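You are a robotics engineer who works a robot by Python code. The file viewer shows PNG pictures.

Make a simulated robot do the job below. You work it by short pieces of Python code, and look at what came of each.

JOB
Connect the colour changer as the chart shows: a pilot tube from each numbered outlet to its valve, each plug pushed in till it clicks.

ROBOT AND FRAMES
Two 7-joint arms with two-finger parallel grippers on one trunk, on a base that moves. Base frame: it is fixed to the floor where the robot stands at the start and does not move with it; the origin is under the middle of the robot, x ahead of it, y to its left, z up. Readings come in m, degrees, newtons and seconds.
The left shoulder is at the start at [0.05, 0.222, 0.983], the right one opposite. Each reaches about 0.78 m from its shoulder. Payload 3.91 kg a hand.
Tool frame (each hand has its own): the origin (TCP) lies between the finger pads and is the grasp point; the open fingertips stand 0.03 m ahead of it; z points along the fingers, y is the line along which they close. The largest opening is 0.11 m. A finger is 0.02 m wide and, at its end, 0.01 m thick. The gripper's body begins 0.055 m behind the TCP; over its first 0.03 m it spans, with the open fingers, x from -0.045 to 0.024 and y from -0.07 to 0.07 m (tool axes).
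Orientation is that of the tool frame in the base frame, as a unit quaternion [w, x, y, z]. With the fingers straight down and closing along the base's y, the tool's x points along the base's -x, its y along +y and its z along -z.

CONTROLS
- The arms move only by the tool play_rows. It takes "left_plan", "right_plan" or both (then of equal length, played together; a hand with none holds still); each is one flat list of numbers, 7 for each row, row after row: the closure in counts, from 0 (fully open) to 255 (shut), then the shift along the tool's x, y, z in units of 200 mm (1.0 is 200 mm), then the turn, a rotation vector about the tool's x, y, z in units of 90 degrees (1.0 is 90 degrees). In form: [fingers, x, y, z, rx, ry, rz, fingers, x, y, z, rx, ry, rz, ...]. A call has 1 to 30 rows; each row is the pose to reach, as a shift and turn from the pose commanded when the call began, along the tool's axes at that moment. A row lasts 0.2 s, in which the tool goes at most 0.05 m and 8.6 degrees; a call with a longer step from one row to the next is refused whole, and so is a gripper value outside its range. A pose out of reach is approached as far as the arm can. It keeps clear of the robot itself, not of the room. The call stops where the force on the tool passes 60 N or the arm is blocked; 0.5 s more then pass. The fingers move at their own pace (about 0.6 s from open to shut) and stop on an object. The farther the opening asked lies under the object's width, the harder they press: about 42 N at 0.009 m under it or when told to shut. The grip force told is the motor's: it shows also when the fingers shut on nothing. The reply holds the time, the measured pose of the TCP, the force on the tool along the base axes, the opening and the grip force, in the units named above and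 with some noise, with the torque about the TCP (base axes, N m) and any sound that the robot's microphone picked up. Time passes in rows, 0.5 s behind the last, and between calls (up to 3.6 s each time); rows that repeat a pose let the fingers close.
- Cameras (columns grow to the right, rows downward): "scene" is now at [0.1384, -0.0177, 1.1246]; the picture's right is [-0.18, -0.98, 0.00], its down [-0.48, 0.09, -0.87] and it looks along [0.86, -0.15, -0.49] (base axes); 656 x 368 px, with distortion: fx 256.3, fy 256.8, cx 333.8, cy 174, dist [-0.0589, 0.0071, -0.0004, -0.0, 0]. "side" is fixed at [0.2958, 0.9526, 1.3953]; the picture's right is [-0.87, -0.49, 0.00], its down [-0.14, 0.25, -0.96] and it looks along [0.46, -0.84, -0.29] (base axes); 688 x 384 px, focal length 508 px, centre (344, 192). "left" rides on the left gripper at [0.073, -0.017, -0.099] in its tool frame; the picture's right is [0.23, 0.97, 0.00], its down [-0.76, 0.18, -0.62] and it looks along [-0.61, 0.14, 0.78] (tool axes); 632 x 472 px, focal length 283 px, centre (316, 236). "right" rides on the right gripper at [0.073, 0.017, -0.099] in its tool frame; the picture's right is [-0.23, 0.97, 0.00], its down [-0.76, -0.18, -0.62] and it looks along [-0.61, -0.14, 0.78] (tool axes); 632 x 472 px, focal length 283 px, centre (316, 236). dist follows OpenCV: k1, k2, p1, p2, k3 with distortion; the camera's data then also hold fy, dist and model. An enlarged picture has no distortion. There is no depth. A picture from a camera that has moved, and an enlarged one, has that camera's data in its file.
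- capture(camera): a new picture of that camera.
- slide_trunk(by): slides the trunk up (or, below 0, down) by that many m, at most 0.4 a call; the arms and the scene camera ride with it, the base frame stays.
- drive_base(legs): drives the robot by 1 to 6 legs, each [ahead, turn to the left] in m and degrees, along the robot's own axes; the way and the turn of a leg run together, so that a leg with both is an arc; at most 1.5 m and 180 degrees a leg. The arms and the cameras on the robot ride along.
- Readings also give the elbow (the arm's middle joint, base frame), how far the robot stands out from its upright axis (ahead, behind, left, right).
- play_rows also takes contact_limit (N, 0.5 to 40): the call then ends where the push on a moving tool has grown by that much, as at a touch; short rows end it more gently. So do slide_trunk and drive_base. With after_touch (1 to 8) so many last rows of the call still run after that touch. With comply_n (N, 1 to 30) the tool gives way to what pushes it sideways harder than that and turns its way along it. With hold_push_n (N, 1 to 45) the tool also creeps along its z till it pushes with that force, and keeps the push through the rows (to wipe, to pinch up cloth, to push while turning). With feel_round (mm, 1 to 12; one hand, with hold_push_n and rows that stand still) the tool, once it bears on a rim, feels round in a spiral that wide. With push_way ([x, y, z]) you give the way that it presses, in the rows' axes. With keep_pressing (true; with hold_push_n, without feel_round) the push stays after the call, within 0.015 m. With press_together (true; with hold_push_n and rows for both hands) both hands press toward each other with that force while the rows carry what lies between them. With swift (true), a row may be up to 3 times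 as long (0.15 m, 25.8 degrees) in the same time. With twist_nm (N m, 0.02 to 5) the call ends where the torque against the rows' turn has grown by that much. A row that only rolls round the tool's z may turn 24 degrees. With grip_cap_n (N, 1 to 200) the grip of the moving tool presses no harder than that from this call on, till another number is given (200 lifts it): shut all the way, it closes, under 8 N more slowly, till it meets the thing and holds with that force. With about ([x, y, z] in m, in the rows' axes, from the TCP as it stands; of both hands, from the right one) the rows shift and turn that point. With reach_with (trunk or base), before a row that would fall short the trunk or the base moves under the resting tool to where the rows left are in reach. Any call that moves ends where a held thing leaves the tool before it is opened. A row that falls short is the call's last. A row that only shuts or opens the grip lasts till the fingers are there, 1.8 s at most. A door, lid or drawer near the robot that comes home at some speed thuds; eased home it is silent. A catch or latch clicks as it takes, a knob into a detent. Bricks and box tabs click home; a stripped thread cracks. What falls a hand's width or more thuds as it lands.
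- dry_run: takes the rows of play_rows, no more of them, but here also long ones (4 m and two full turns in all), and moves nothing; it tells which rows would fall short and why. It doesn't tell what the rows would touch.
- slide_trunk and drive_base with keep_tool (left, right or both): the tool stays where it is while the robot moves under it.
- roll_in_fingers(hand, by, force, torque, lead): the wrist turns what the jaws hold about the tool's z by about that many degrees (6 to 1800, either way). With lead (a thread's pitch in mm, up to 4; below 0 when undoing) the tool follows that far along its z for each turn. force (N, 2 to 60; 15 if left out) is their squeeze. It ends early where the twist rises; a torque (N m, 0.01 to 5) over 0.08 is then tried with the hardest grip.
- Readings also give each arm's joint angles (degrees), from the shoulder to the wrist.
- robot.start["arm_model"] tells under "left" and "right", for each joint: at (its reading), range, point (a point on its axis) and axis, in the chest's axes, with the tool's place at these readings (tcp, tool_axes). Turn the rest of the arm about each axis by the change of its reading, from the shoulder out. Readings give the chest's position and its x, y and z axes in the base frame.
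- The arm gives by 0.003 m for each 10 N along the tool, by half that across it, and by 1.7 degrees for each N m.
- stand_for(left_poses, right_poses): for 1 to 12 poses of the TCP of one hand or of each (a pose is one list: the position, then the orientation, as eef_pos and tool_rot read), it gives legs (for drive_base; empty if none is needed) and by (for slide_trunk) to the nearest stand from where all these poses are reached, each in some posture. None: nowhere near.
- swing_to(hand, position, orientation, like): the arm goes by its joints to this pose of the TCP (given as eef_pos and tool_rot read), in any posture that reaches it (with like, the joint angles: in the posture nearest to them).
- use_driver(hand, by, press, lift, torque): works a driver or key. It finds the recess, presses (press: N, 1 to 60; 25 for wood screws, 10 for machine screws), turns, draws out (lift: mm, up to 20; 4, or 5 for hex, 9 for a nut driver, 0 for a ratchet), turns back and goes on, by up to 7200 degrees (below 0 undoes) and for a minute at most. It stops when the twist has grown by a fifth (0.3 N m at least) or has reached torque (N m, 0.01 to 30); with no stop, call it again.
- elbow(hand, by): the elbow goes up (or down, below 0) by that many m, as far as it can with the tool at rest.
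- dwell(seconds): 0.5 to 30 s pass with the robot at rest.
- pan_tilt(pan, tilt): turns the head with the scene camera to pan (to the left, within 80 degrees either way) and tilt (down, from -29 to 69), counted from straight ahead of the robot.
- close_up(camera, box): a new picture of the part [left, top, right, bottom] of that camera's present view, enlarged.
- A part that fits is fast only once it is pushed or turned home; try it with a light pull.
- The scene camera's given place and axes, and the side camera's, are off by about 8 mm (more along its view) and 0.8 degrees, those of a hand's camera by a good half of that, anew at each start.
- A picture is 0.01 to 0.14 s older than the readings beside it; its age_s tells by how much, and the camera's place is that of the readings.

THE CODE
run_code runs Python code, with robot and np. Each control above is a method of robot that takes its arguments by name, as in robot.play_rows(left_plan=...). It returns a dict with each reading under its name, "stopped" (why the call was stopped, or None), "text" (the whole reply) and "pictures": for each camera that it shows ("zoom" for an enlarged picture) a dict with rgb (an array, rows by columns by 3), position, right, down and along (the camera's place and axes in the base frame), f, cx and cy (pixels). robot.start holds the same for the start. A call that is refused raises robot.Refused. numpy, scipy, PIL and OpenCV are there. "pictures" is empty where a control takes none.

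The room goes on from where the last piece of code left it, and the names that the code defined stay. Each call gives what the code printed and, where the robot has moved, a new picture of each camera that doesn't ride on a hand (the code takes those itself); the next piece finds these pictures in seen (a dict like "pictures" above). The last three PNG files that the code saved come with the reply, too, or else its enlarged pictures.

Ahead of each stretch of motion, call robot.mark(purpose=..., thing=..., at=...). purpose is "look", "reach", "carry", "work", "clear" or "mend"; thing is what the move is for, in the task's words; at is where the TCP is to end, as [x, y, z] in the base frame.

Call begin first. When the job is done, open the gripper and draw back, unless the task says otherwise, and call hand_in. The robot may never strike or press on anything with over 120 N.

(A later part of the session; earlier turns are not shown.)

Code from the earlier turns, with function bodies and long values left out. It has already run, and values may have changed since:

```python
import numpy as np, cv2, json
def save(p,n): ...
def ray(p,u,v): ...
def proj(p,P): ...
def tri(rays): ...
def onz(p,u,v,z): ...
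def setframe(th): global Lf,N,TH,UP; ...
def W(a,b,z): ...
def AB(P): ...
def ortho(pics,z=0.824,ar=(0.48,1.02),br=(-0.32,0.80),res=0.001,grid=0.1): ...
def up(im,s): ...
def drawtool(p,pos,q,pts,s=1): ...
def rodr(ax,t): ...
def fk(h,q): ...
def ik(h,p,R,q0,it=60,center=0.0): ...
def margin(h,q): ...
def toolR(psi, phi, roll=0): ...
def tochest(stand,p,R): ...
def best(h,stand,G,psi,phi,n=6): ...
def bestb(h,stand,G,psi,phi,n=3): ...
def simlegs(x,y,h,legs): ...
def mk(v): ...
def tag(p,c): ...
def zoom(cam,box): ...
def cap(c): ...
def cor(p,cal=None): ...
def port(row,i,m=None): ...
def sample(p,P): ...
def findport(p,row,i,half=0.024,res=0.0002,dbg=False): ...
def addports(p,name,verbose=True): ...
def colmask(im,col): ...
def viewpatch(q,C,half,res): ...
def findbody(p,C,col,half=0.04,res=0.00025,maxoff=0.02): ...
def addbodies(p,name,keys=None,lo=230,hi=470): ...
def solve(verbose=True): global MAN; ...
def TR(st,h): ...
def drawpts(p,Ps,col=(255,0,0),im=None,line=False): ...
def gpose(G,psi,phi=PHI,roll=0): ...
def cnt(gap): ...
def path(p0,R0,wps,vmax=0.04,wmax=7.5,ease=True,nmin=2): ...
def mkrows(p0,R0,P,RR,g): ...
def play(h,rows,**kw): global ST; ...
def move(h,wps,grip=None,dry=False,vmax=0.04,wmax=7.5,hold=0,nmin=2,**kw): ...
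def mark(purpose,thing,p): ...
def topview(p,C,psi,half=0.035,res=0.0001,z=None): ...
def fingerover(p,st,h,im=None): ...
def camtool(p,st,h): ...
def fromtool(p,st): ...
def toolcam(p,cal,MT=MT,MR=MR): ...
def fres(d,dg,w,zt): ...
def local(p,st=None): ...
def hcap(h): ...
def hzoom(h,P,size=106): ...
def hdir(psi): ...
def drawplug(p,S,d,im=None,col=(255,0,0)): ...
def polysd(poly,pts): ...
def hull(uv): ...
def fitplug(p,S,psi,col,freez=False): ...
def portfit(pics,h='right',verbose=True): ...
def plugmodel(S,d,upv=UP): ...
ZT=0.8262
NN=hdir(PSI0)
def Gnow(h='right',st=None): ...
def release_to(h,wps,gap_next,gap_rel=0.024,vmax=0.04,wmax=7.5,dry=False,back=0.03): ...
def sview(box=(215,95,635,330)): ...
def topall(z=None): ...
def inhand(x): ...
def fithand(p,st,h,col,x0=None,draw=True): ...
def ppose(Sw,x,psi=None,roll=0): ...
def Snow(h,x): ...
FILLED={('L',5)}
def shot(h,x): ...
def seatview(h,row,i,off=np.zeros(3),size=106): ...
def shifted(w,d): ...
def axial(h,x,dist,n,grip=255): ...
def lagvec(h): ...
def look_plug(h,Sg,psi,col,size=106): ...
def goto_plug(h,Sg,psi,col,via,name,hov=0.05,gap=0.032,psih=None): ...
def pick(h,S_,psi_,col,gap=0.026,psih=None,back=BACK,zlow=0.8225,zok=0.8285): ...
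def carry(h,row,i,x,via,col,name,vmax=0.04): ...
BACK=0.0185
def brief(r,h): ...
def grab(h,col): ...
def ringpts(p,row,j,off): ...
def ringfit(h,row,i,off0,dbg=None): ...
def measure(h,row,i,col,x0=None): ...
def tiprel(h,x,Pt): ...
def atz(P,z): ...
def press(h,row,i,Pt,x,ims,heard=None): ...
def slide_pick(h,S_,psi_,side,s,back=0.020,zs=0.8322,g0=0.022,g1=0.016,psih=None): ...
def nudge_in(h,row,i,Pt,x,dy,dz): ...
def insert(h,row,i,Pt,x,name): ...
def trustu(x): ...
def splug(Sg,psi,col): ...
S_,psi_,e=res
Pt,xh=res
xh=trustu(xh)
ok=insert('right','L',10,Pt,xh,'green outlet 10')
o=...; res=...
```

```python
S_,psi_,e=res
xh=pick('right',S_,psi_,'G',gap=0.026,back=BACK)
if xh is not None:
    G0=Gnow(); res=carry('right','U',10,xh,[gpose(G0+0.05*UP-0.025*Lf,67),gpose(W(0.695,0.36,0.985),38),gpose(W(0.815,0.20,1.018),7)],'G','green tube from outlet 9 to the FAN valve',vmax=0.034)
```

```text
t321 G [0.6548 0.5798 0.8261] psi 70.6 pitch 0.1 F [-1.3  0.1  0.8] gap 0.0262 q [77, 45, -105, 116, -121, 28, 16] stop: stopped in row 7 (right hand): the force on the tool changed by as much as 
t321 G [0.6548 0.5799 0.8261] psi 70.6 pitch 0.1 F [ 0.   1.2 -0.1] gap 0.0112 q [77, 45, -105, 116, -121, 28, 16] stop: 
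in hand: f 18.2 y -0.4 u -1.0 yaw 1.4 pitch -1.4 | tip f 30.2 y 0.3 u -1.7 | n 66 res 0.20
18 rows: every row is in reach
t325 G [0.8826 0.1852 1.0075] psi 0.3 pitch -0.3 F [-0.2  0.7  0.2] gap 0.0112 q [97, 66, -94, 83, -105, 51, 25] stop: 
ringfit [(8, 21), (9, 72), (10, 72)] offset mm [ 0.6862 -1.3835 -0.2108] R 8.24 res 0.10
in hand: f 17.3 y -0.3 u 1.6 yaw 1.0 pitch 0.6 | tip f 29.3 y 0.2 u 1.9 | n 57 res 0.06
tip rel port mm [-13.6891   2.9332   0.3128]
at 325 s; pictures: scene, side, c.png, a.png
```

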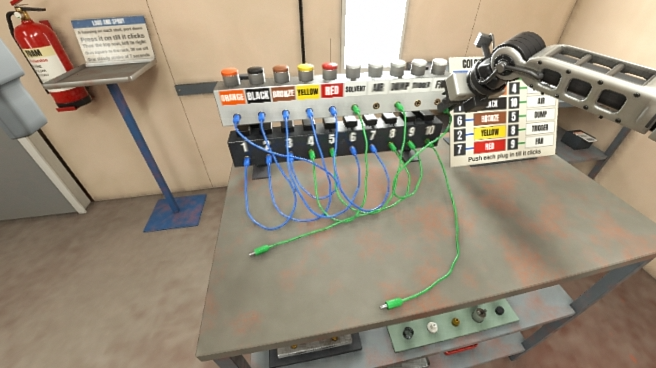

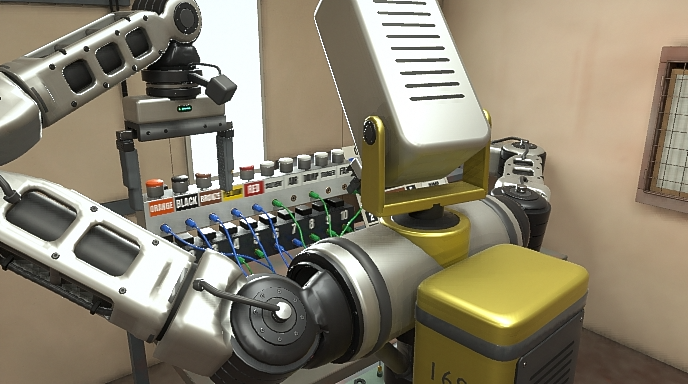

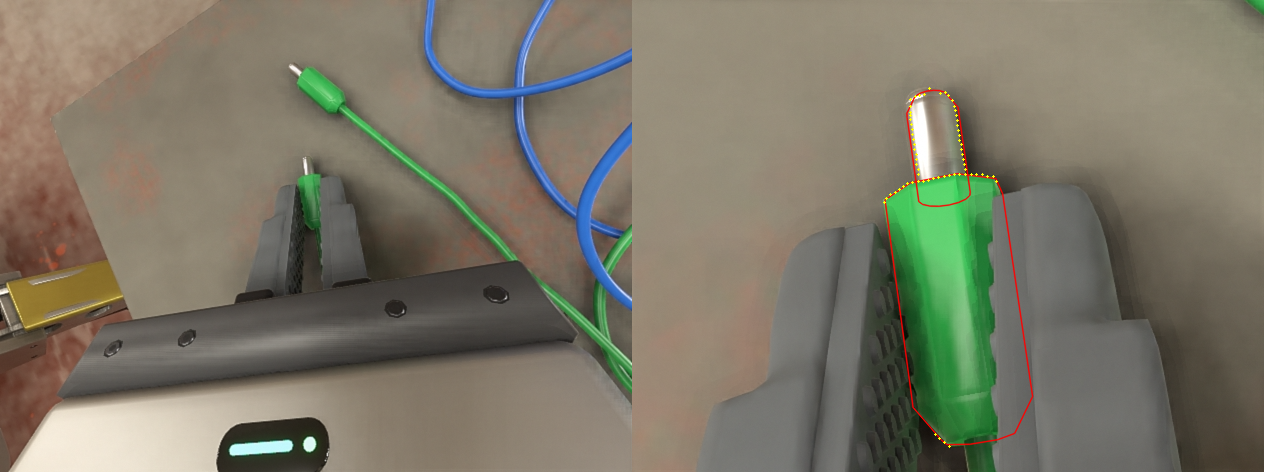

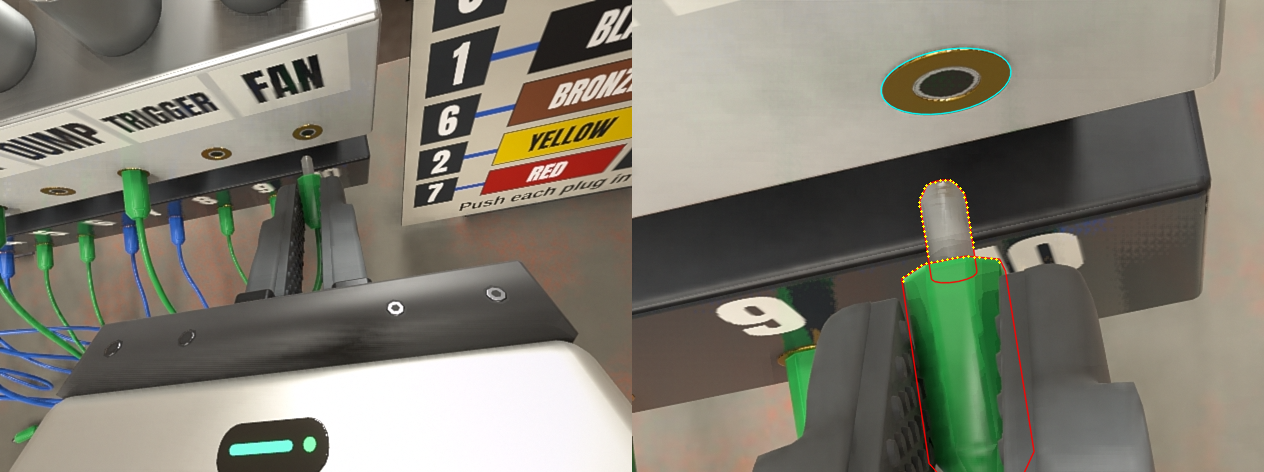

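```python
Pt,xh=res; xh=trustu(xh); ok=insert('right','U',10,Pt,xh,'FAN valve')
if ok:
    save(topall(),'c.png'); o=splug(W(0.688,0.65,ZT),110,'G'); psih=min(o[1],99)
    res=goto_plug('right',o[0],o[1],'G',[gpose(W(0.77,0.25,1.05),18),gpose(W(0.675,0.52,0.985),75)],'free plug of the green tube from outlet 8',psih=psih,gap=0.034)
```

```text
t327 G [0.9034 0.1829 1.0094] psi 1.5 pitch 0.1 F [-2.3  0.2  1.3] gap 0.0112 q [96, 62, -92, 75, -101, 50, 20] stop: stopped in row 8 (right hand): the force on the tool changed by as much as 
rel mm [-4.3694  1.1083  1.1921]
t329 G [0.9071 0.1823 1.0092] psi 1.4 pitch -0.7 F [-6.7  1.1  1.4] gap 0.0112 q [96, 61, -92, 73, -100, 51, 18] stop: stopped in row 8 (right hand): the force on the tool changed by as much as 
   > heard: snap
rel mm [-0.6832  0.4781  0.7258]
t330 G [0.9077 0.1826 1.0078] psi 1.7 pitch 0.4 F [2.6 2.1 1.5] gap 0.0112 q [96, 62, -92, 75, -101, 50, 19] stop: 
pull 4.6 mm, rel [-0.0604  0.8696 -0.3459]
OK
scene plug [0.6936 0.6513 0.8262] psi 107.6 res 0.17
20 rows: every row is in reach
t335 G [0.6998 0.6349 0.8776] psi 98.9 pitch 0.1 F [ 0.8 -0.2 -0.2] gap 0.0344 q [77, 30, -89, 88, -67, 50, -50] stop: 
plug [0.691  0.6507 0.8262] psi 106.8 res 0.06
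at 335 s; pictures: scene, side, b.png, c.png, a.png
```

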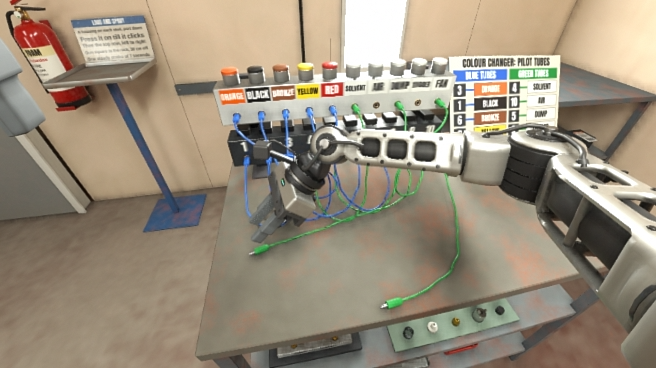

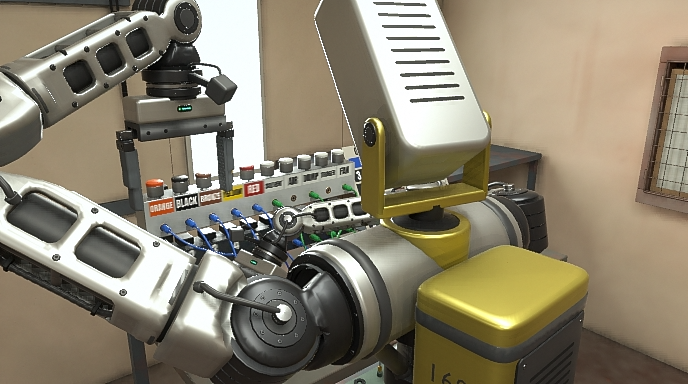

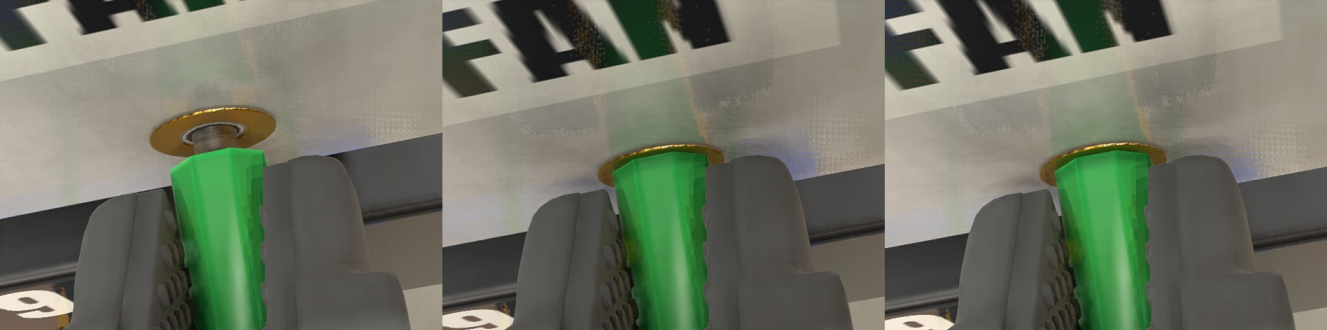

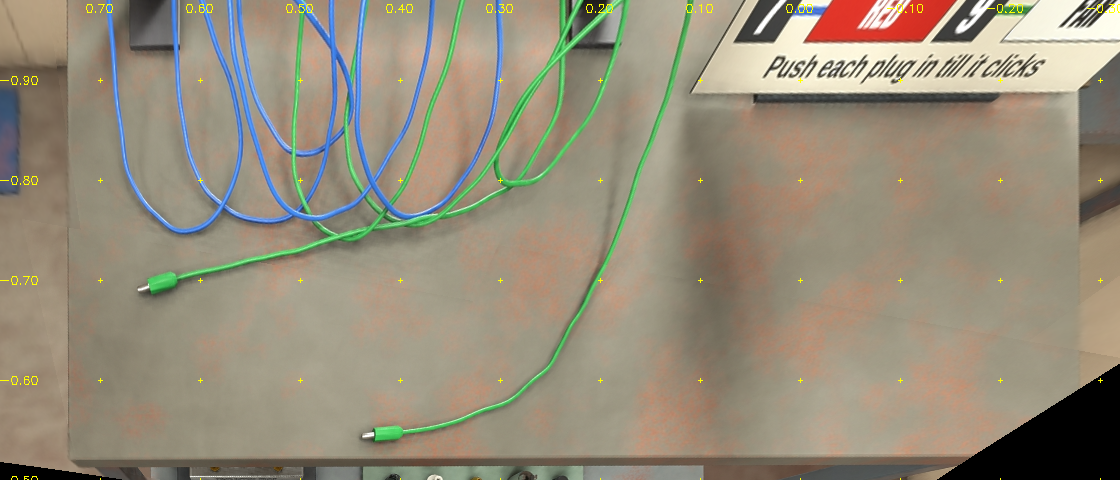

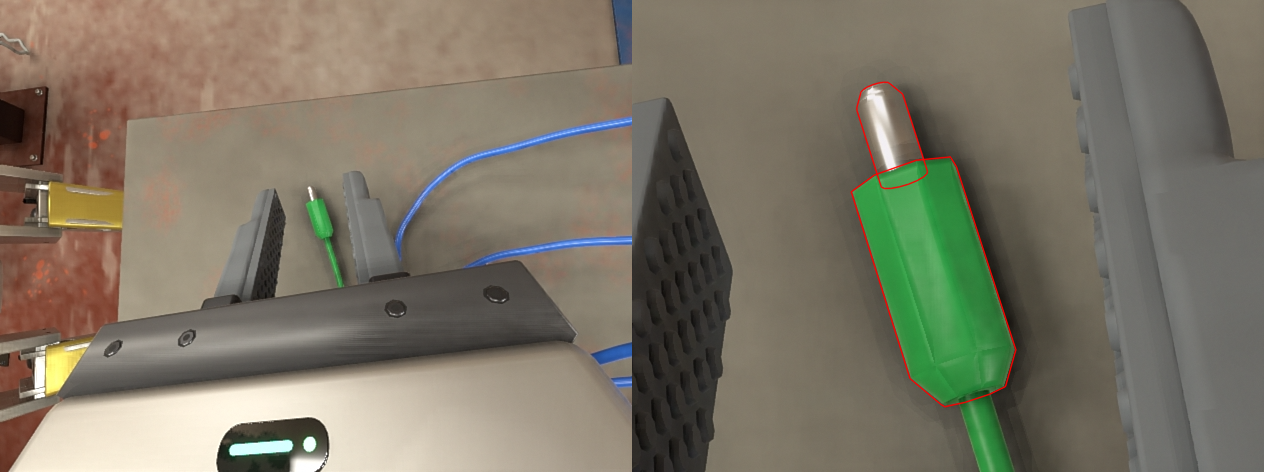

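```python
S_,psi_,e=res
xh=pick('right',S_,psi_,'G',gap=0.027,back=0.018,psih=99)
if xh is not None:
    G0=Gnow(); res=carry('right','U',9,xh,[gpose(G0+0.05*UP-0.03*Lf-0.012*N,93),gpose(W(0.695,0.42,0.995),48),gpose(W(0.815,0.255,1.03),7)],'G','green tube from outlet 8 to the TRIGGER valve',vmax=0.03)
```

```text
t338 G [0.6973 0.6322 0.8263] psi 98.7 pitch 0.1 F [-1.1  0.6  0.7] gap 0.0274 q [72, 29, -91, 85, -68, 46, -55] stop: stopped in row 7 (right hand): the force on the tool changed by as much as 
t338 G [0.6952 0.631  0.8274] psi 98.7 pitch 0.1 F [-0.3  0.9  0.2] gap 0.0112 q [72, 29, -91, 85, -68, 46, -55] stop: 
in hand: f 21.2 y -0.6 u -1.3 yaw 1.1 pitch -0.6 | tip f 33.2 y 0.1 u -1.6 | n 74 res 0.15
20 rows: every row is in reach
t343 G [0.8782 0.2383 1.0068] psi 0.2 pitch 0.2 F [ 0.3  0.6 -0.3] gap 0.0112 q [96, 63, -92, 89, -113, 55, 37] stop: 
ringfit [(7, 72), (8, 24), (9, 72), (10, 26)] offset mm [-0.771  -0.7353 -0.7322] R 8.28 res 0.10
in hand: f 20.9 y -0.3 u -0.3 yaw -0.1 pitch 1.2 | tip f 32.9 y -0.3 u 0.4 | n 65 res 0.06
tip rel port mm [-12.8646   1.8372  -1.2263]
at 343 s; pictures: scene, side, c.png, a.png
```

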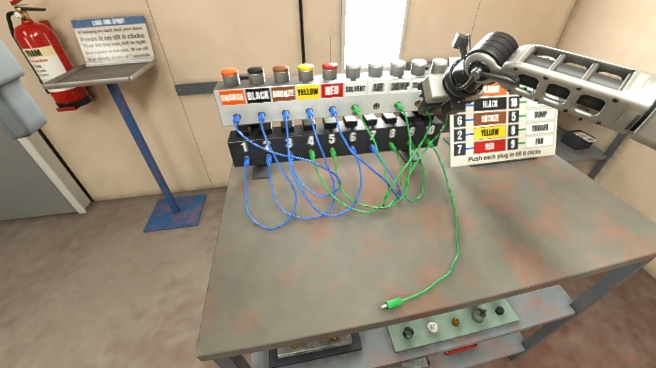

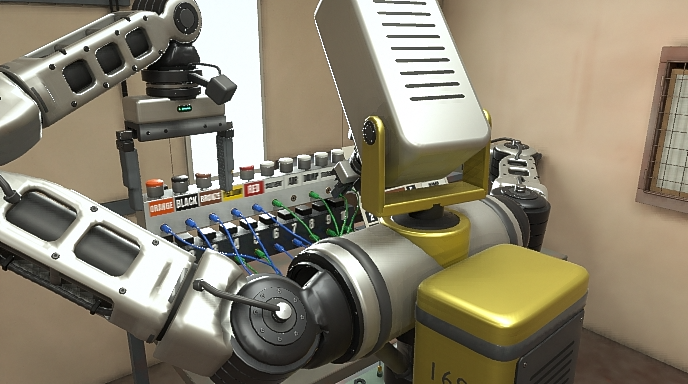

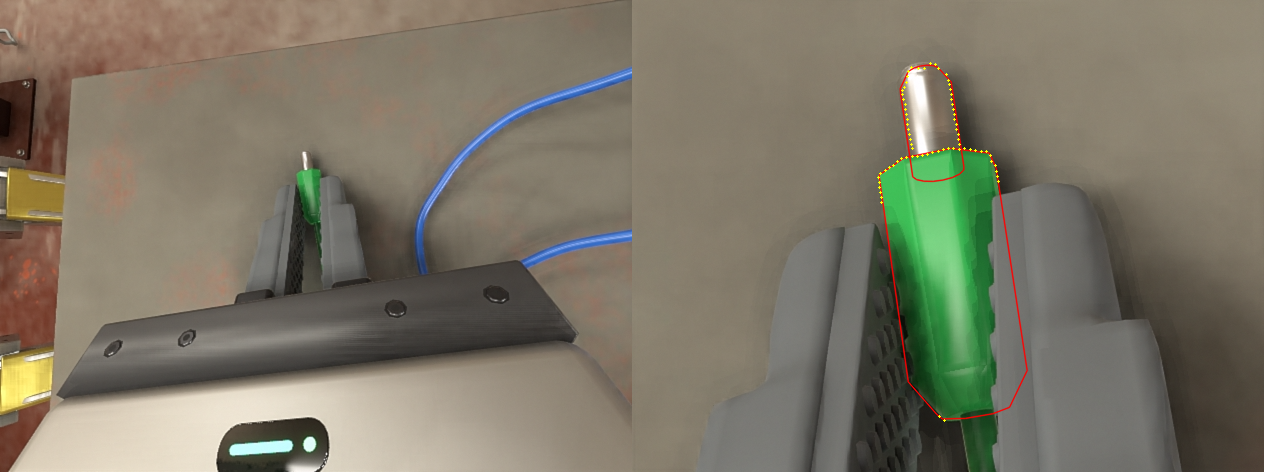

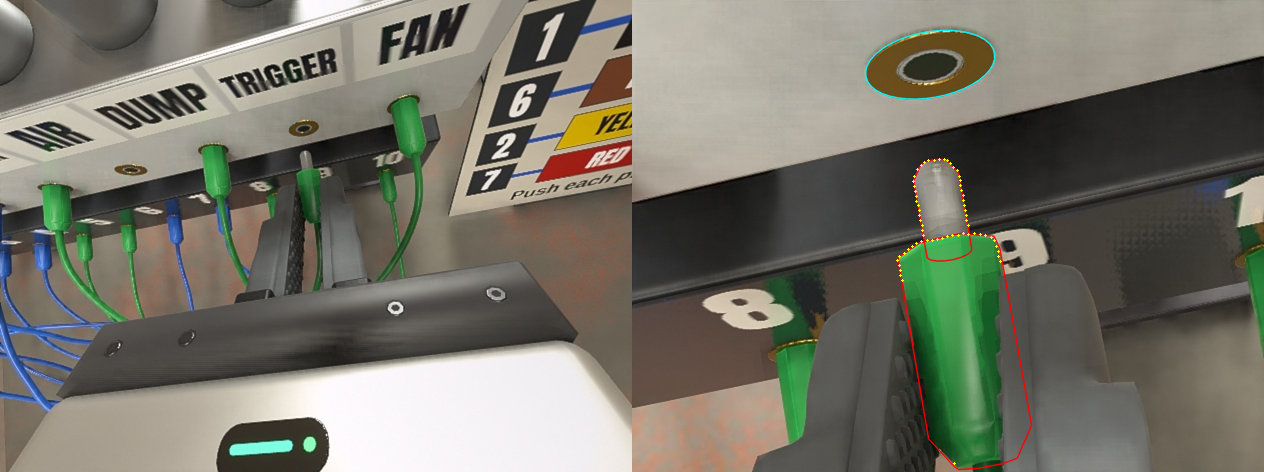

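```python
Pt,xh=res; xh=xh.copy(); xh[0]+=0.0003; xh[2]=-0.0005; ok=insert('right','U',9,Pt,xh,'TRIGGER valve')
if ok:
    save(topall(),'c.png'); o=splug(W(0.545,0.427,ZT),97,'G')
    res=goto_plug('right',o[0],o[1],'G',[gpose(W(0.76,0.27,1.05),20),gpose(W(0.60,0.37,0.97),72)],'free plug of the green tube from outlet 10')
```

```text
t345 G [0.8977 0.2355 1.0098] psi 0.0 pitch -0.7 F [-8.3 -0.6 -0.1] gap 0.0112 q [95, 59, -91, 82, -110, 55, 33] stop: 
rel mm [-5.0161 -1.0306  0.6234]
t347 G [0.9045 0.2366 1.01  ] psi 0.2 pitch -1.8 F [-7.6  0.2  2.3] gap 0.0112 q [98, 57, -93, 79, -107, 55, 31] stop: stopped in row 8 (right hand): the force on the tool changed by as much as 
   > heard: snap
rel mm [1.697  0.0239 0.3132]
t348 G [0.9043 0.2365 1.0097] psi 0.2 pitch -1.4 F [ 4.9 -0.8  1.5] gap 0.0112 q [97, 58, -93, 80, -108, 54, 32] stop: 
pull 5.0 mm, rel [ 1.5489 -0.0576  0.1572]
OK
scene plug [0.5456 0.4267 0.8262] psi 95.2 res 0.14
18 rows: every row is in reach
t352 G [0.5442 0.4093 0.878 ] psi 95.3 pitch 0.2 F [ 0.4 -1.   0.5] gap 0.0324 q [79, 86, -100, 129, -60, 48, -68] stop: 
plug [0.5447 0.4293 0.8262] psi 95.5 res 0.04
at 352 s; pictures: scene, side, b.png, c.png, a.png
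```

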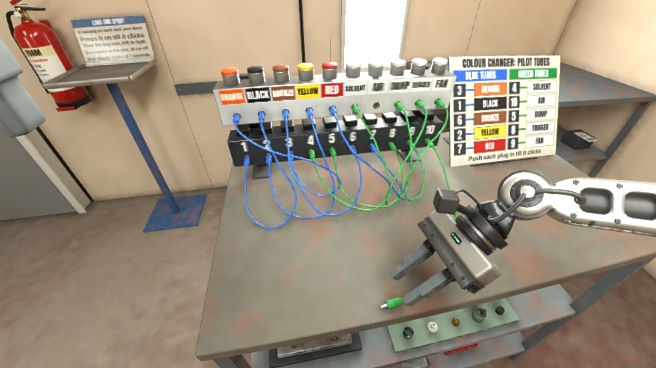

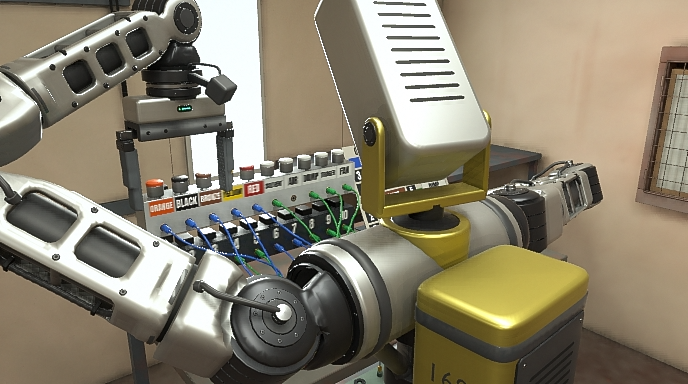

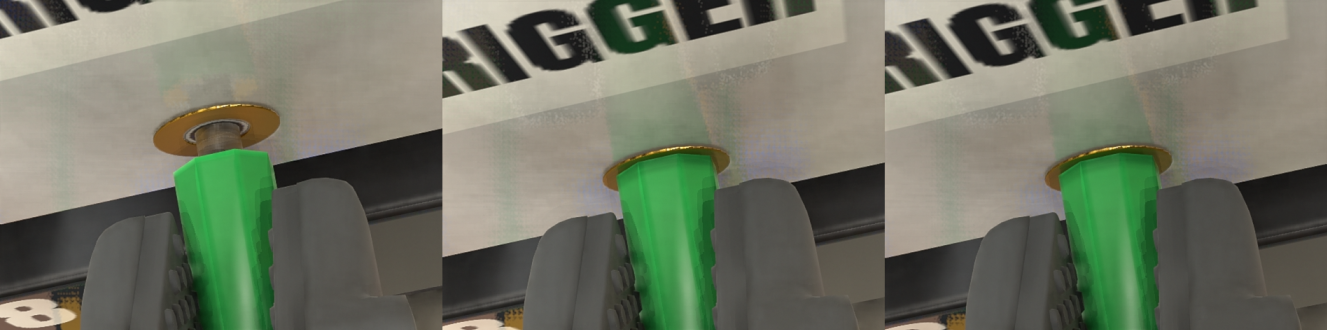

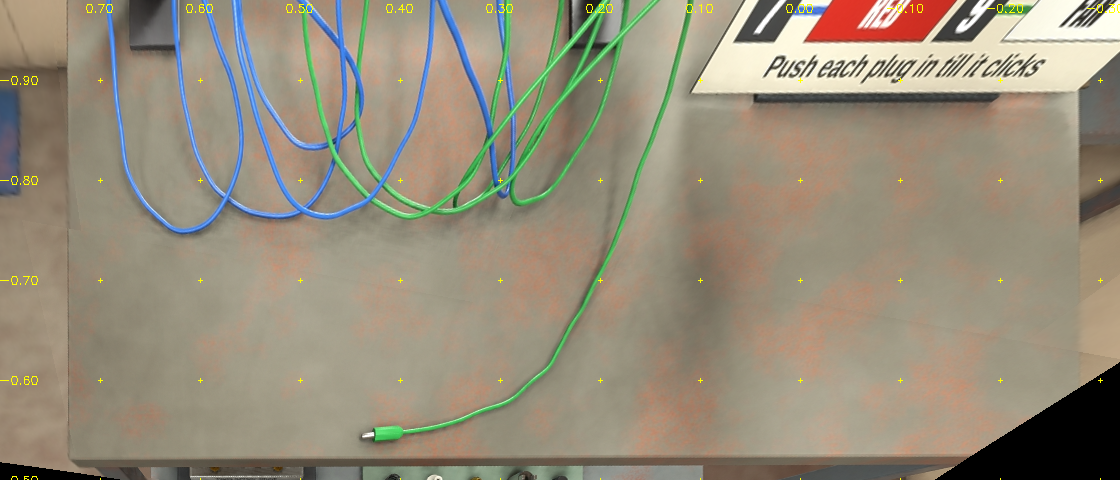

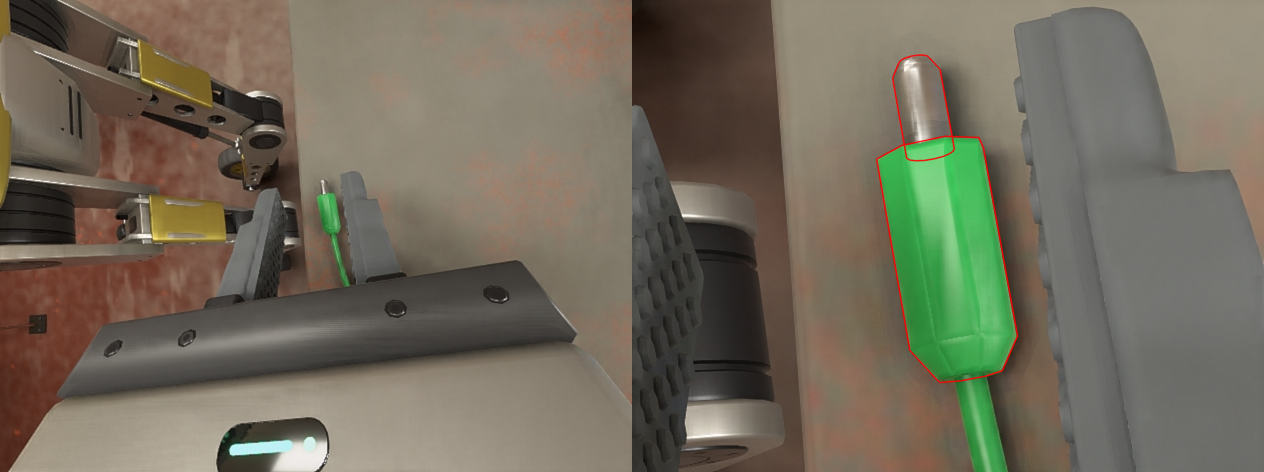

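```python
S_,psi_,e=res
xh=pick('right',S_,psi_,'G',gap=0.023,back=BACK)
if xh is not None:
    G0=Gnow(); res=carry('right','U',7,xh,[gpose(G0+0.05*UP+0.015*N-0.01*Lf,88),gpose(W(0.675,0.365,1.0),42),gpose(W(0.815,0.346,1.035),6)],'G','green tube from outlet 10 to the AIR valve',vmax=0.034)
```

```text
t355 G [0.5482 0.4105 0.8253] psi 95.3 pitch 0.0 F [-0.5 -0.   0.6] gap 0.0232 q [72, 81, -103, 123, -62, 41, -74] stop: stopped in row 8 (right hand): the force on the tool changed by as much as 
t356 G [0.5482 0.4105 0.8253] psi 95.3 pitch 0.0 F [0.6 0.1 0.8] gap 0.0112 q [72, 81, -103, 123, -62, 41, -74] stop: 
in hand: f 18.6 y -0.1 u 0.3 yaw 1.1 pitch -0.8 | tip f 30.6 y 0.5 u -0.1 | n 69 res 0.04
17 rows: every row is in reach
t360 G [0.8787 0.3453 1.0106] psi 0.1 pitch -0.3 F [ 0.6 -0.1 -0.8] gap 0.0112 q [93, 51, -86, 94, -121, 65, 52] stop: 
ringfit [(5, 21), (6, 23), (7, 72), (8, 26), (9, 22)] offset mm [ 0.0219 -1.5531  0.2153] R 8.31 res 0.10
in hand: f 18.4 y -0.1 u 0.5 yaw 0.6 pitch 0.6 | tip f 30.4 y 0.3 u 0.8 | n 57 res 0.06
tip rel port mm [-15.2848   0.8807   1.9005]
at 360 s; pictures: scene, side, c.png, a.png
```

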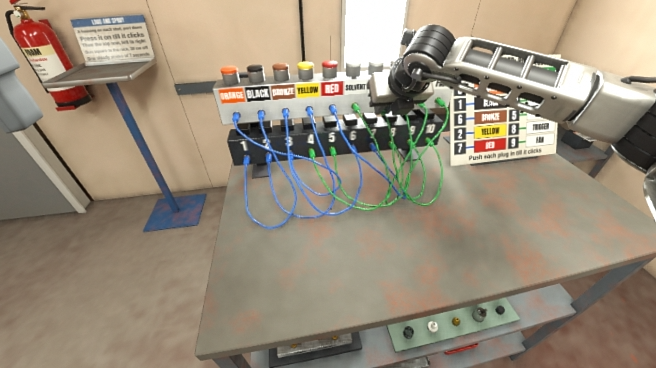

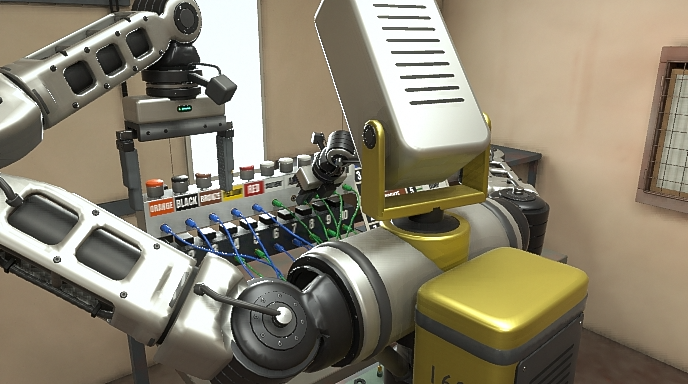

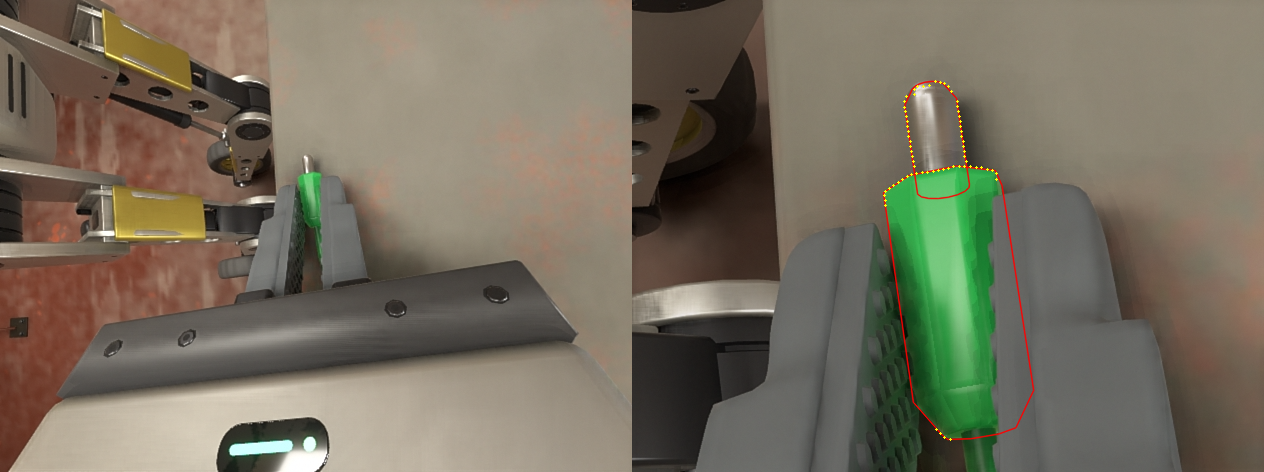

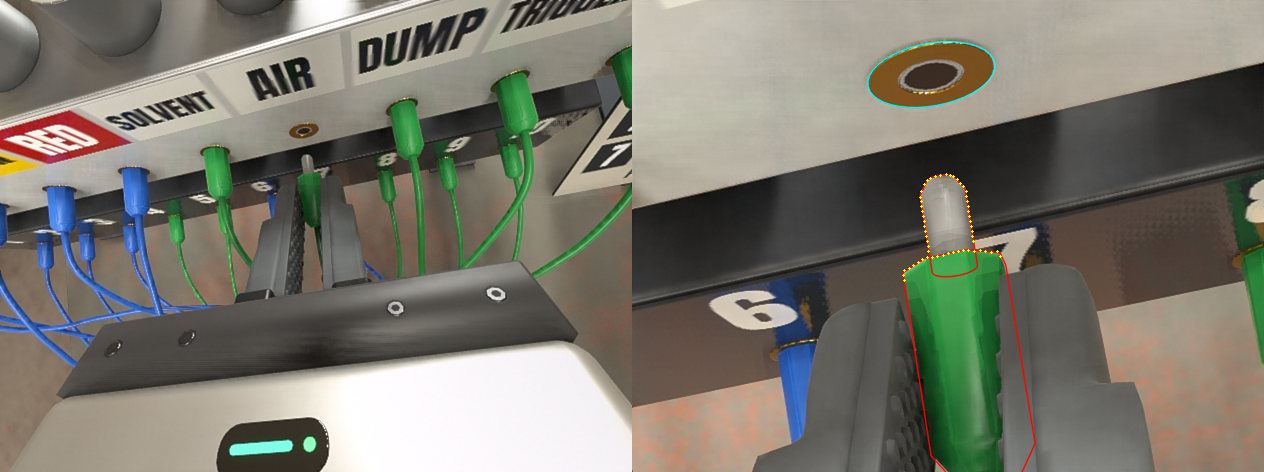

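```python
Pt,xh=res; xh=trustu(xh); ok=insert('right','U',7,Pt,xh,'AIR valve')
if ok:
    w=gpose(W(0.775,0.43,1.115),0); mark('clear','let go of the AIR plug and draw back',w[0])
    release_to('right',[w],0.11)
    save(hcap('right'),'a.png'); save(up(zoom('scene',[215,60,475,240])['rgb'],2),'c.png')
print(sorted(FILLED),len(FILLED))
```

```text
t362 G [0.9015 0.3448 1.0103] psi 0.7 pitch 0.4 F [-2.9 -0.1  0.6] gap 0.0112 q [92, 48, -86, 87, -120, 62, 48] stop: stopped in row 9 (right hand): the force on the tool changed by as much as 
rel mm [-4.3861  0.7136  1.4221]
t364 G [0.9068 0.3436 1.0098] psi 0.7 pitch -0.2 F [-8.3 -0.7  1.3] gap 0.0112 q [92, 47, -85, 85, -120, 63, 47] stop: stopped in row 8 (right hand): the force on the tool changed by as much as 
   > heard: snap
rel mm [ 0.9536 -0.4822  0.7759]
t365 G [0.905  0.3454 1.0085] psi 0.6 pitch 0.6 F [ 3.7 -0.3  0.7] gap 0.0112 q [92, 48, -85, 86, -121, 62, 48] stop: 
pull 5.0 mm, rel [-0.9066  1.2508 -0.2699]
NOT OK
[('L', 1), ('L', 2), ('L', 3), ('L', 4), ('L', 5), ('L', 6), ('L', 7), ('L', 8), ('L', 9), ('L', 10), ('U', 1), ('U', 2), ('U', 3), ('U', 4), ('U', 5), ('U', 6), ('U', 8), ('U', 9), ('U', 10)] 19
at 365 s; pictures: scene, side, b.png
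```

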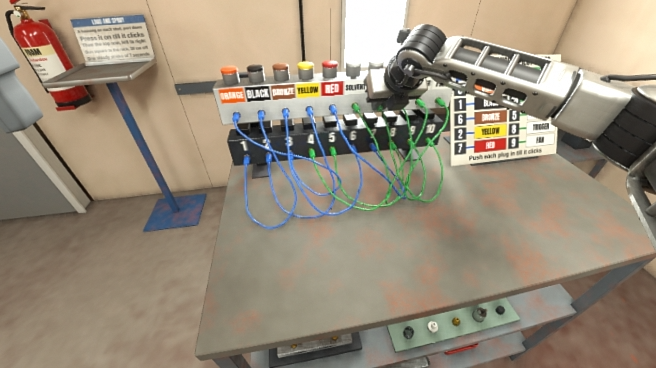

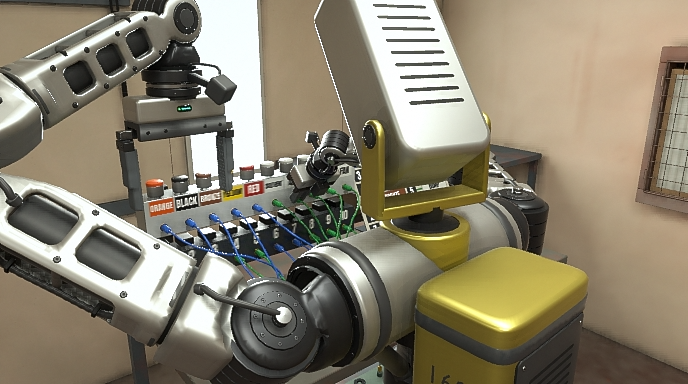

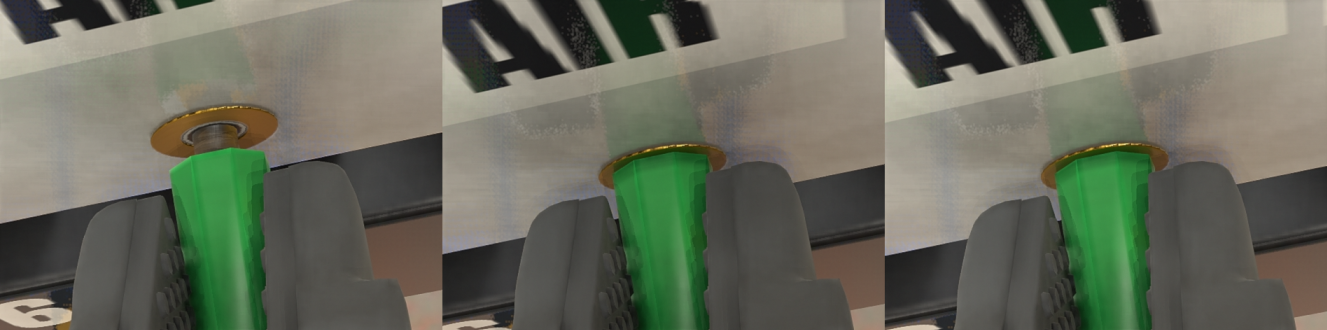

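```python
FILLED.add(('U',7))
w=gpose(W(0.775,0.43,1.115),0); mark('clear','let go of the AIR plug and draw back',w[0])
release_to('right',[w],0.11)
full=hcap('right'); save(np.hstack([full['rgb'],cv2.resize(zoom('scene',[215,60,475,240])['rgb'],(830,472))]),'a.png')
for row,fn in(('U','b.png'),('L','c.png')):
    tiles=[]
    for i in range(1,11):
        P=port(row,i)+W(0,-0.001,0.0005); p=hzoom('right',P-0.008*NN,105)
        im,_,_,_,_=viewpatch(cor(p),P-0.008*NN,0.018,0.00014); im=im.copy(); cv2.putText(im,row+str(i),(4,18),0,0.6,(255,0,0),2); tiles.append(im)
    save(np.vstack([np.hstack(tiles[:5]),np.hstack(tiles[5:])]),fn)
```

```text
t368 G [0.7716 0.4294 1.1159] psi -0.1 pitch -0.3 F [-0.   0.1  0.1] gap 0.1099 q [105, 46, -79, 112, -113, 89, 67] stop:
at 368 s; pictures: scene, side, a.png, b.png, c.png
```

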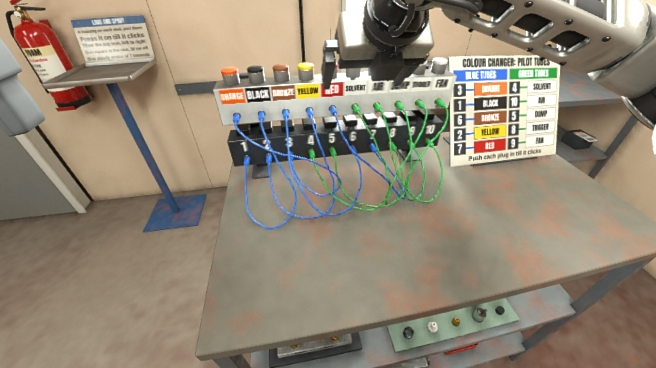

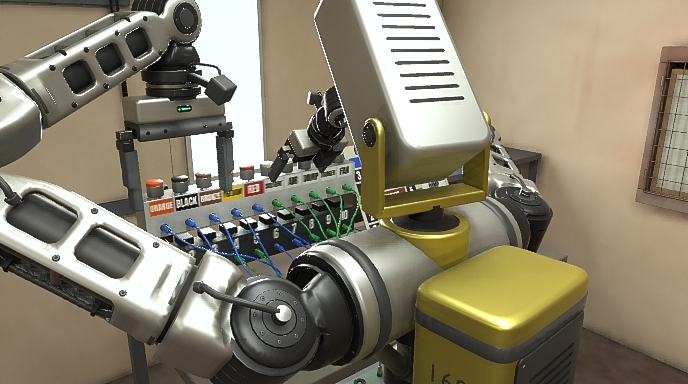

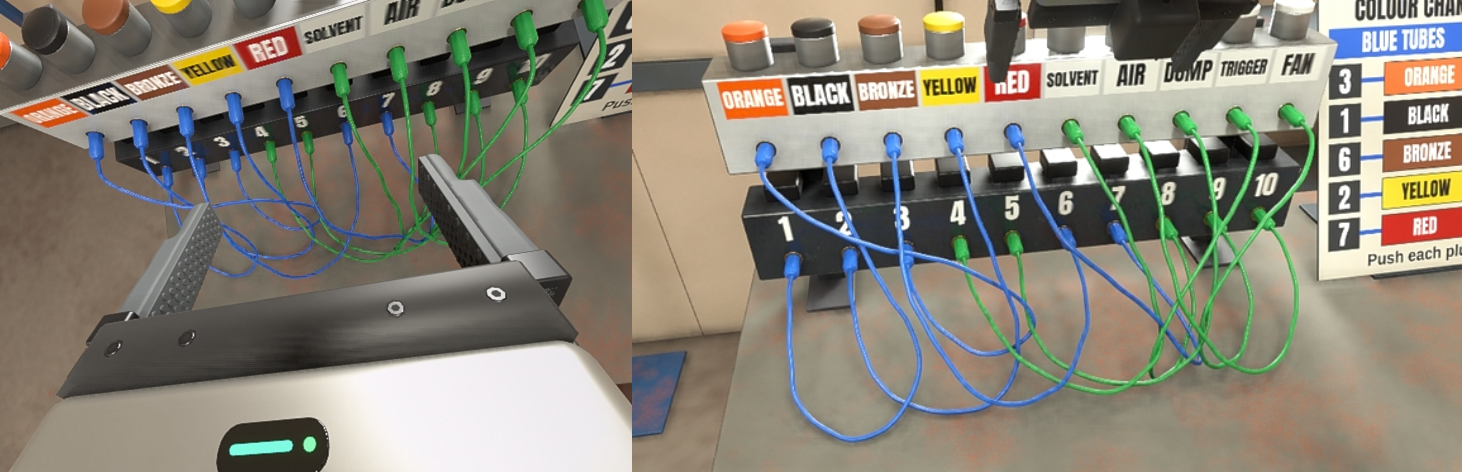

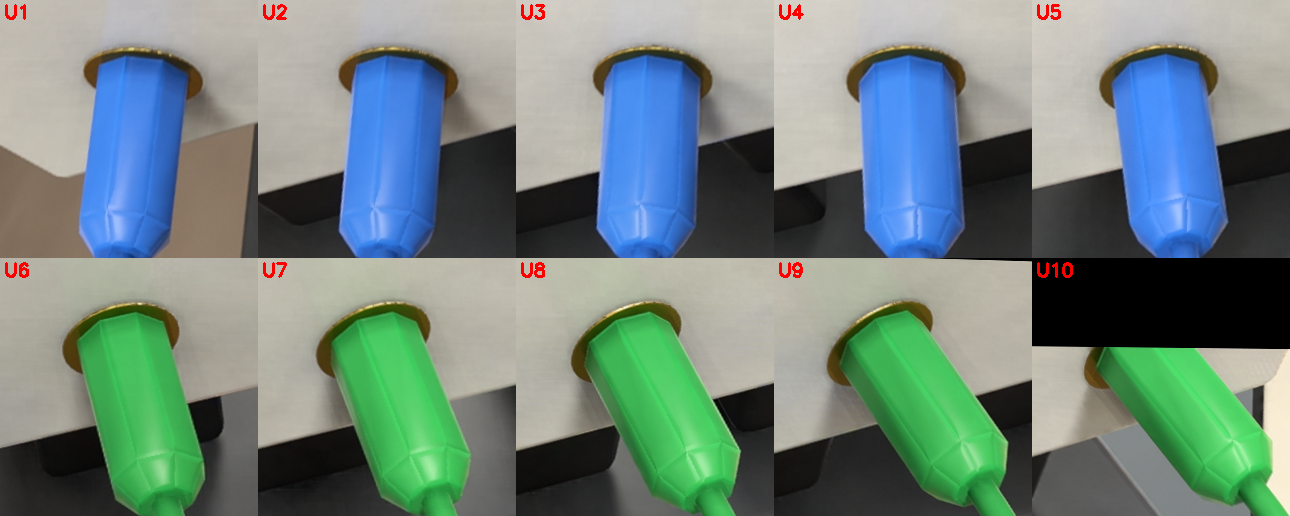

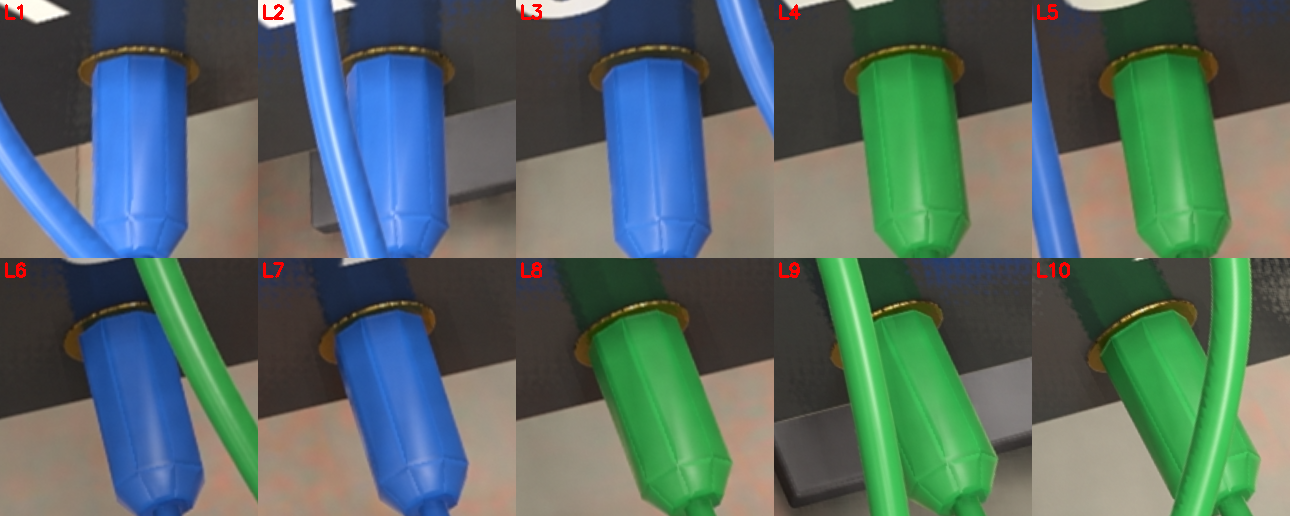

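```python
save(np.hstack([zoom('scene',[365,85,475,147])['rgb'],zoom('scene',[440,50,570,172])['rgb']]),'a.png')
```

```text
at 368 s; pictures: a.png
```

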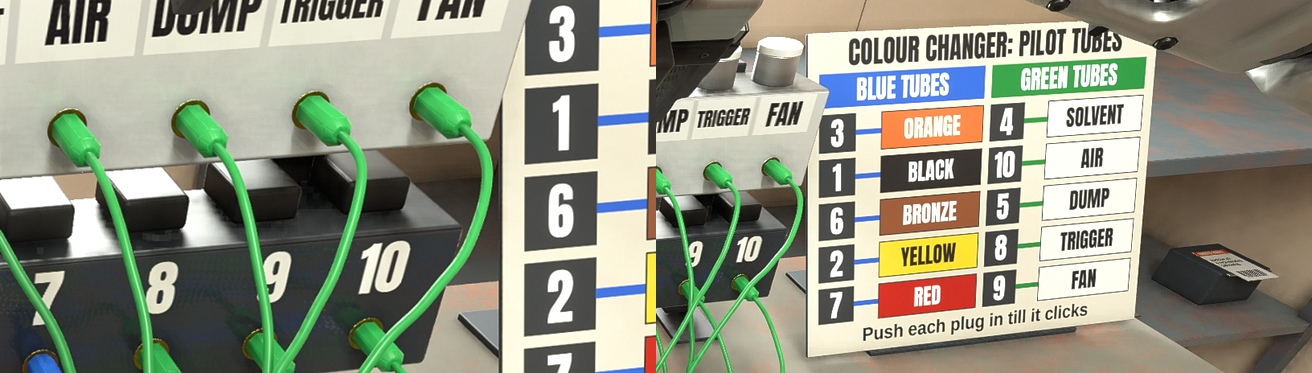

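Request:
hand_in()

```text
Handed in.
```

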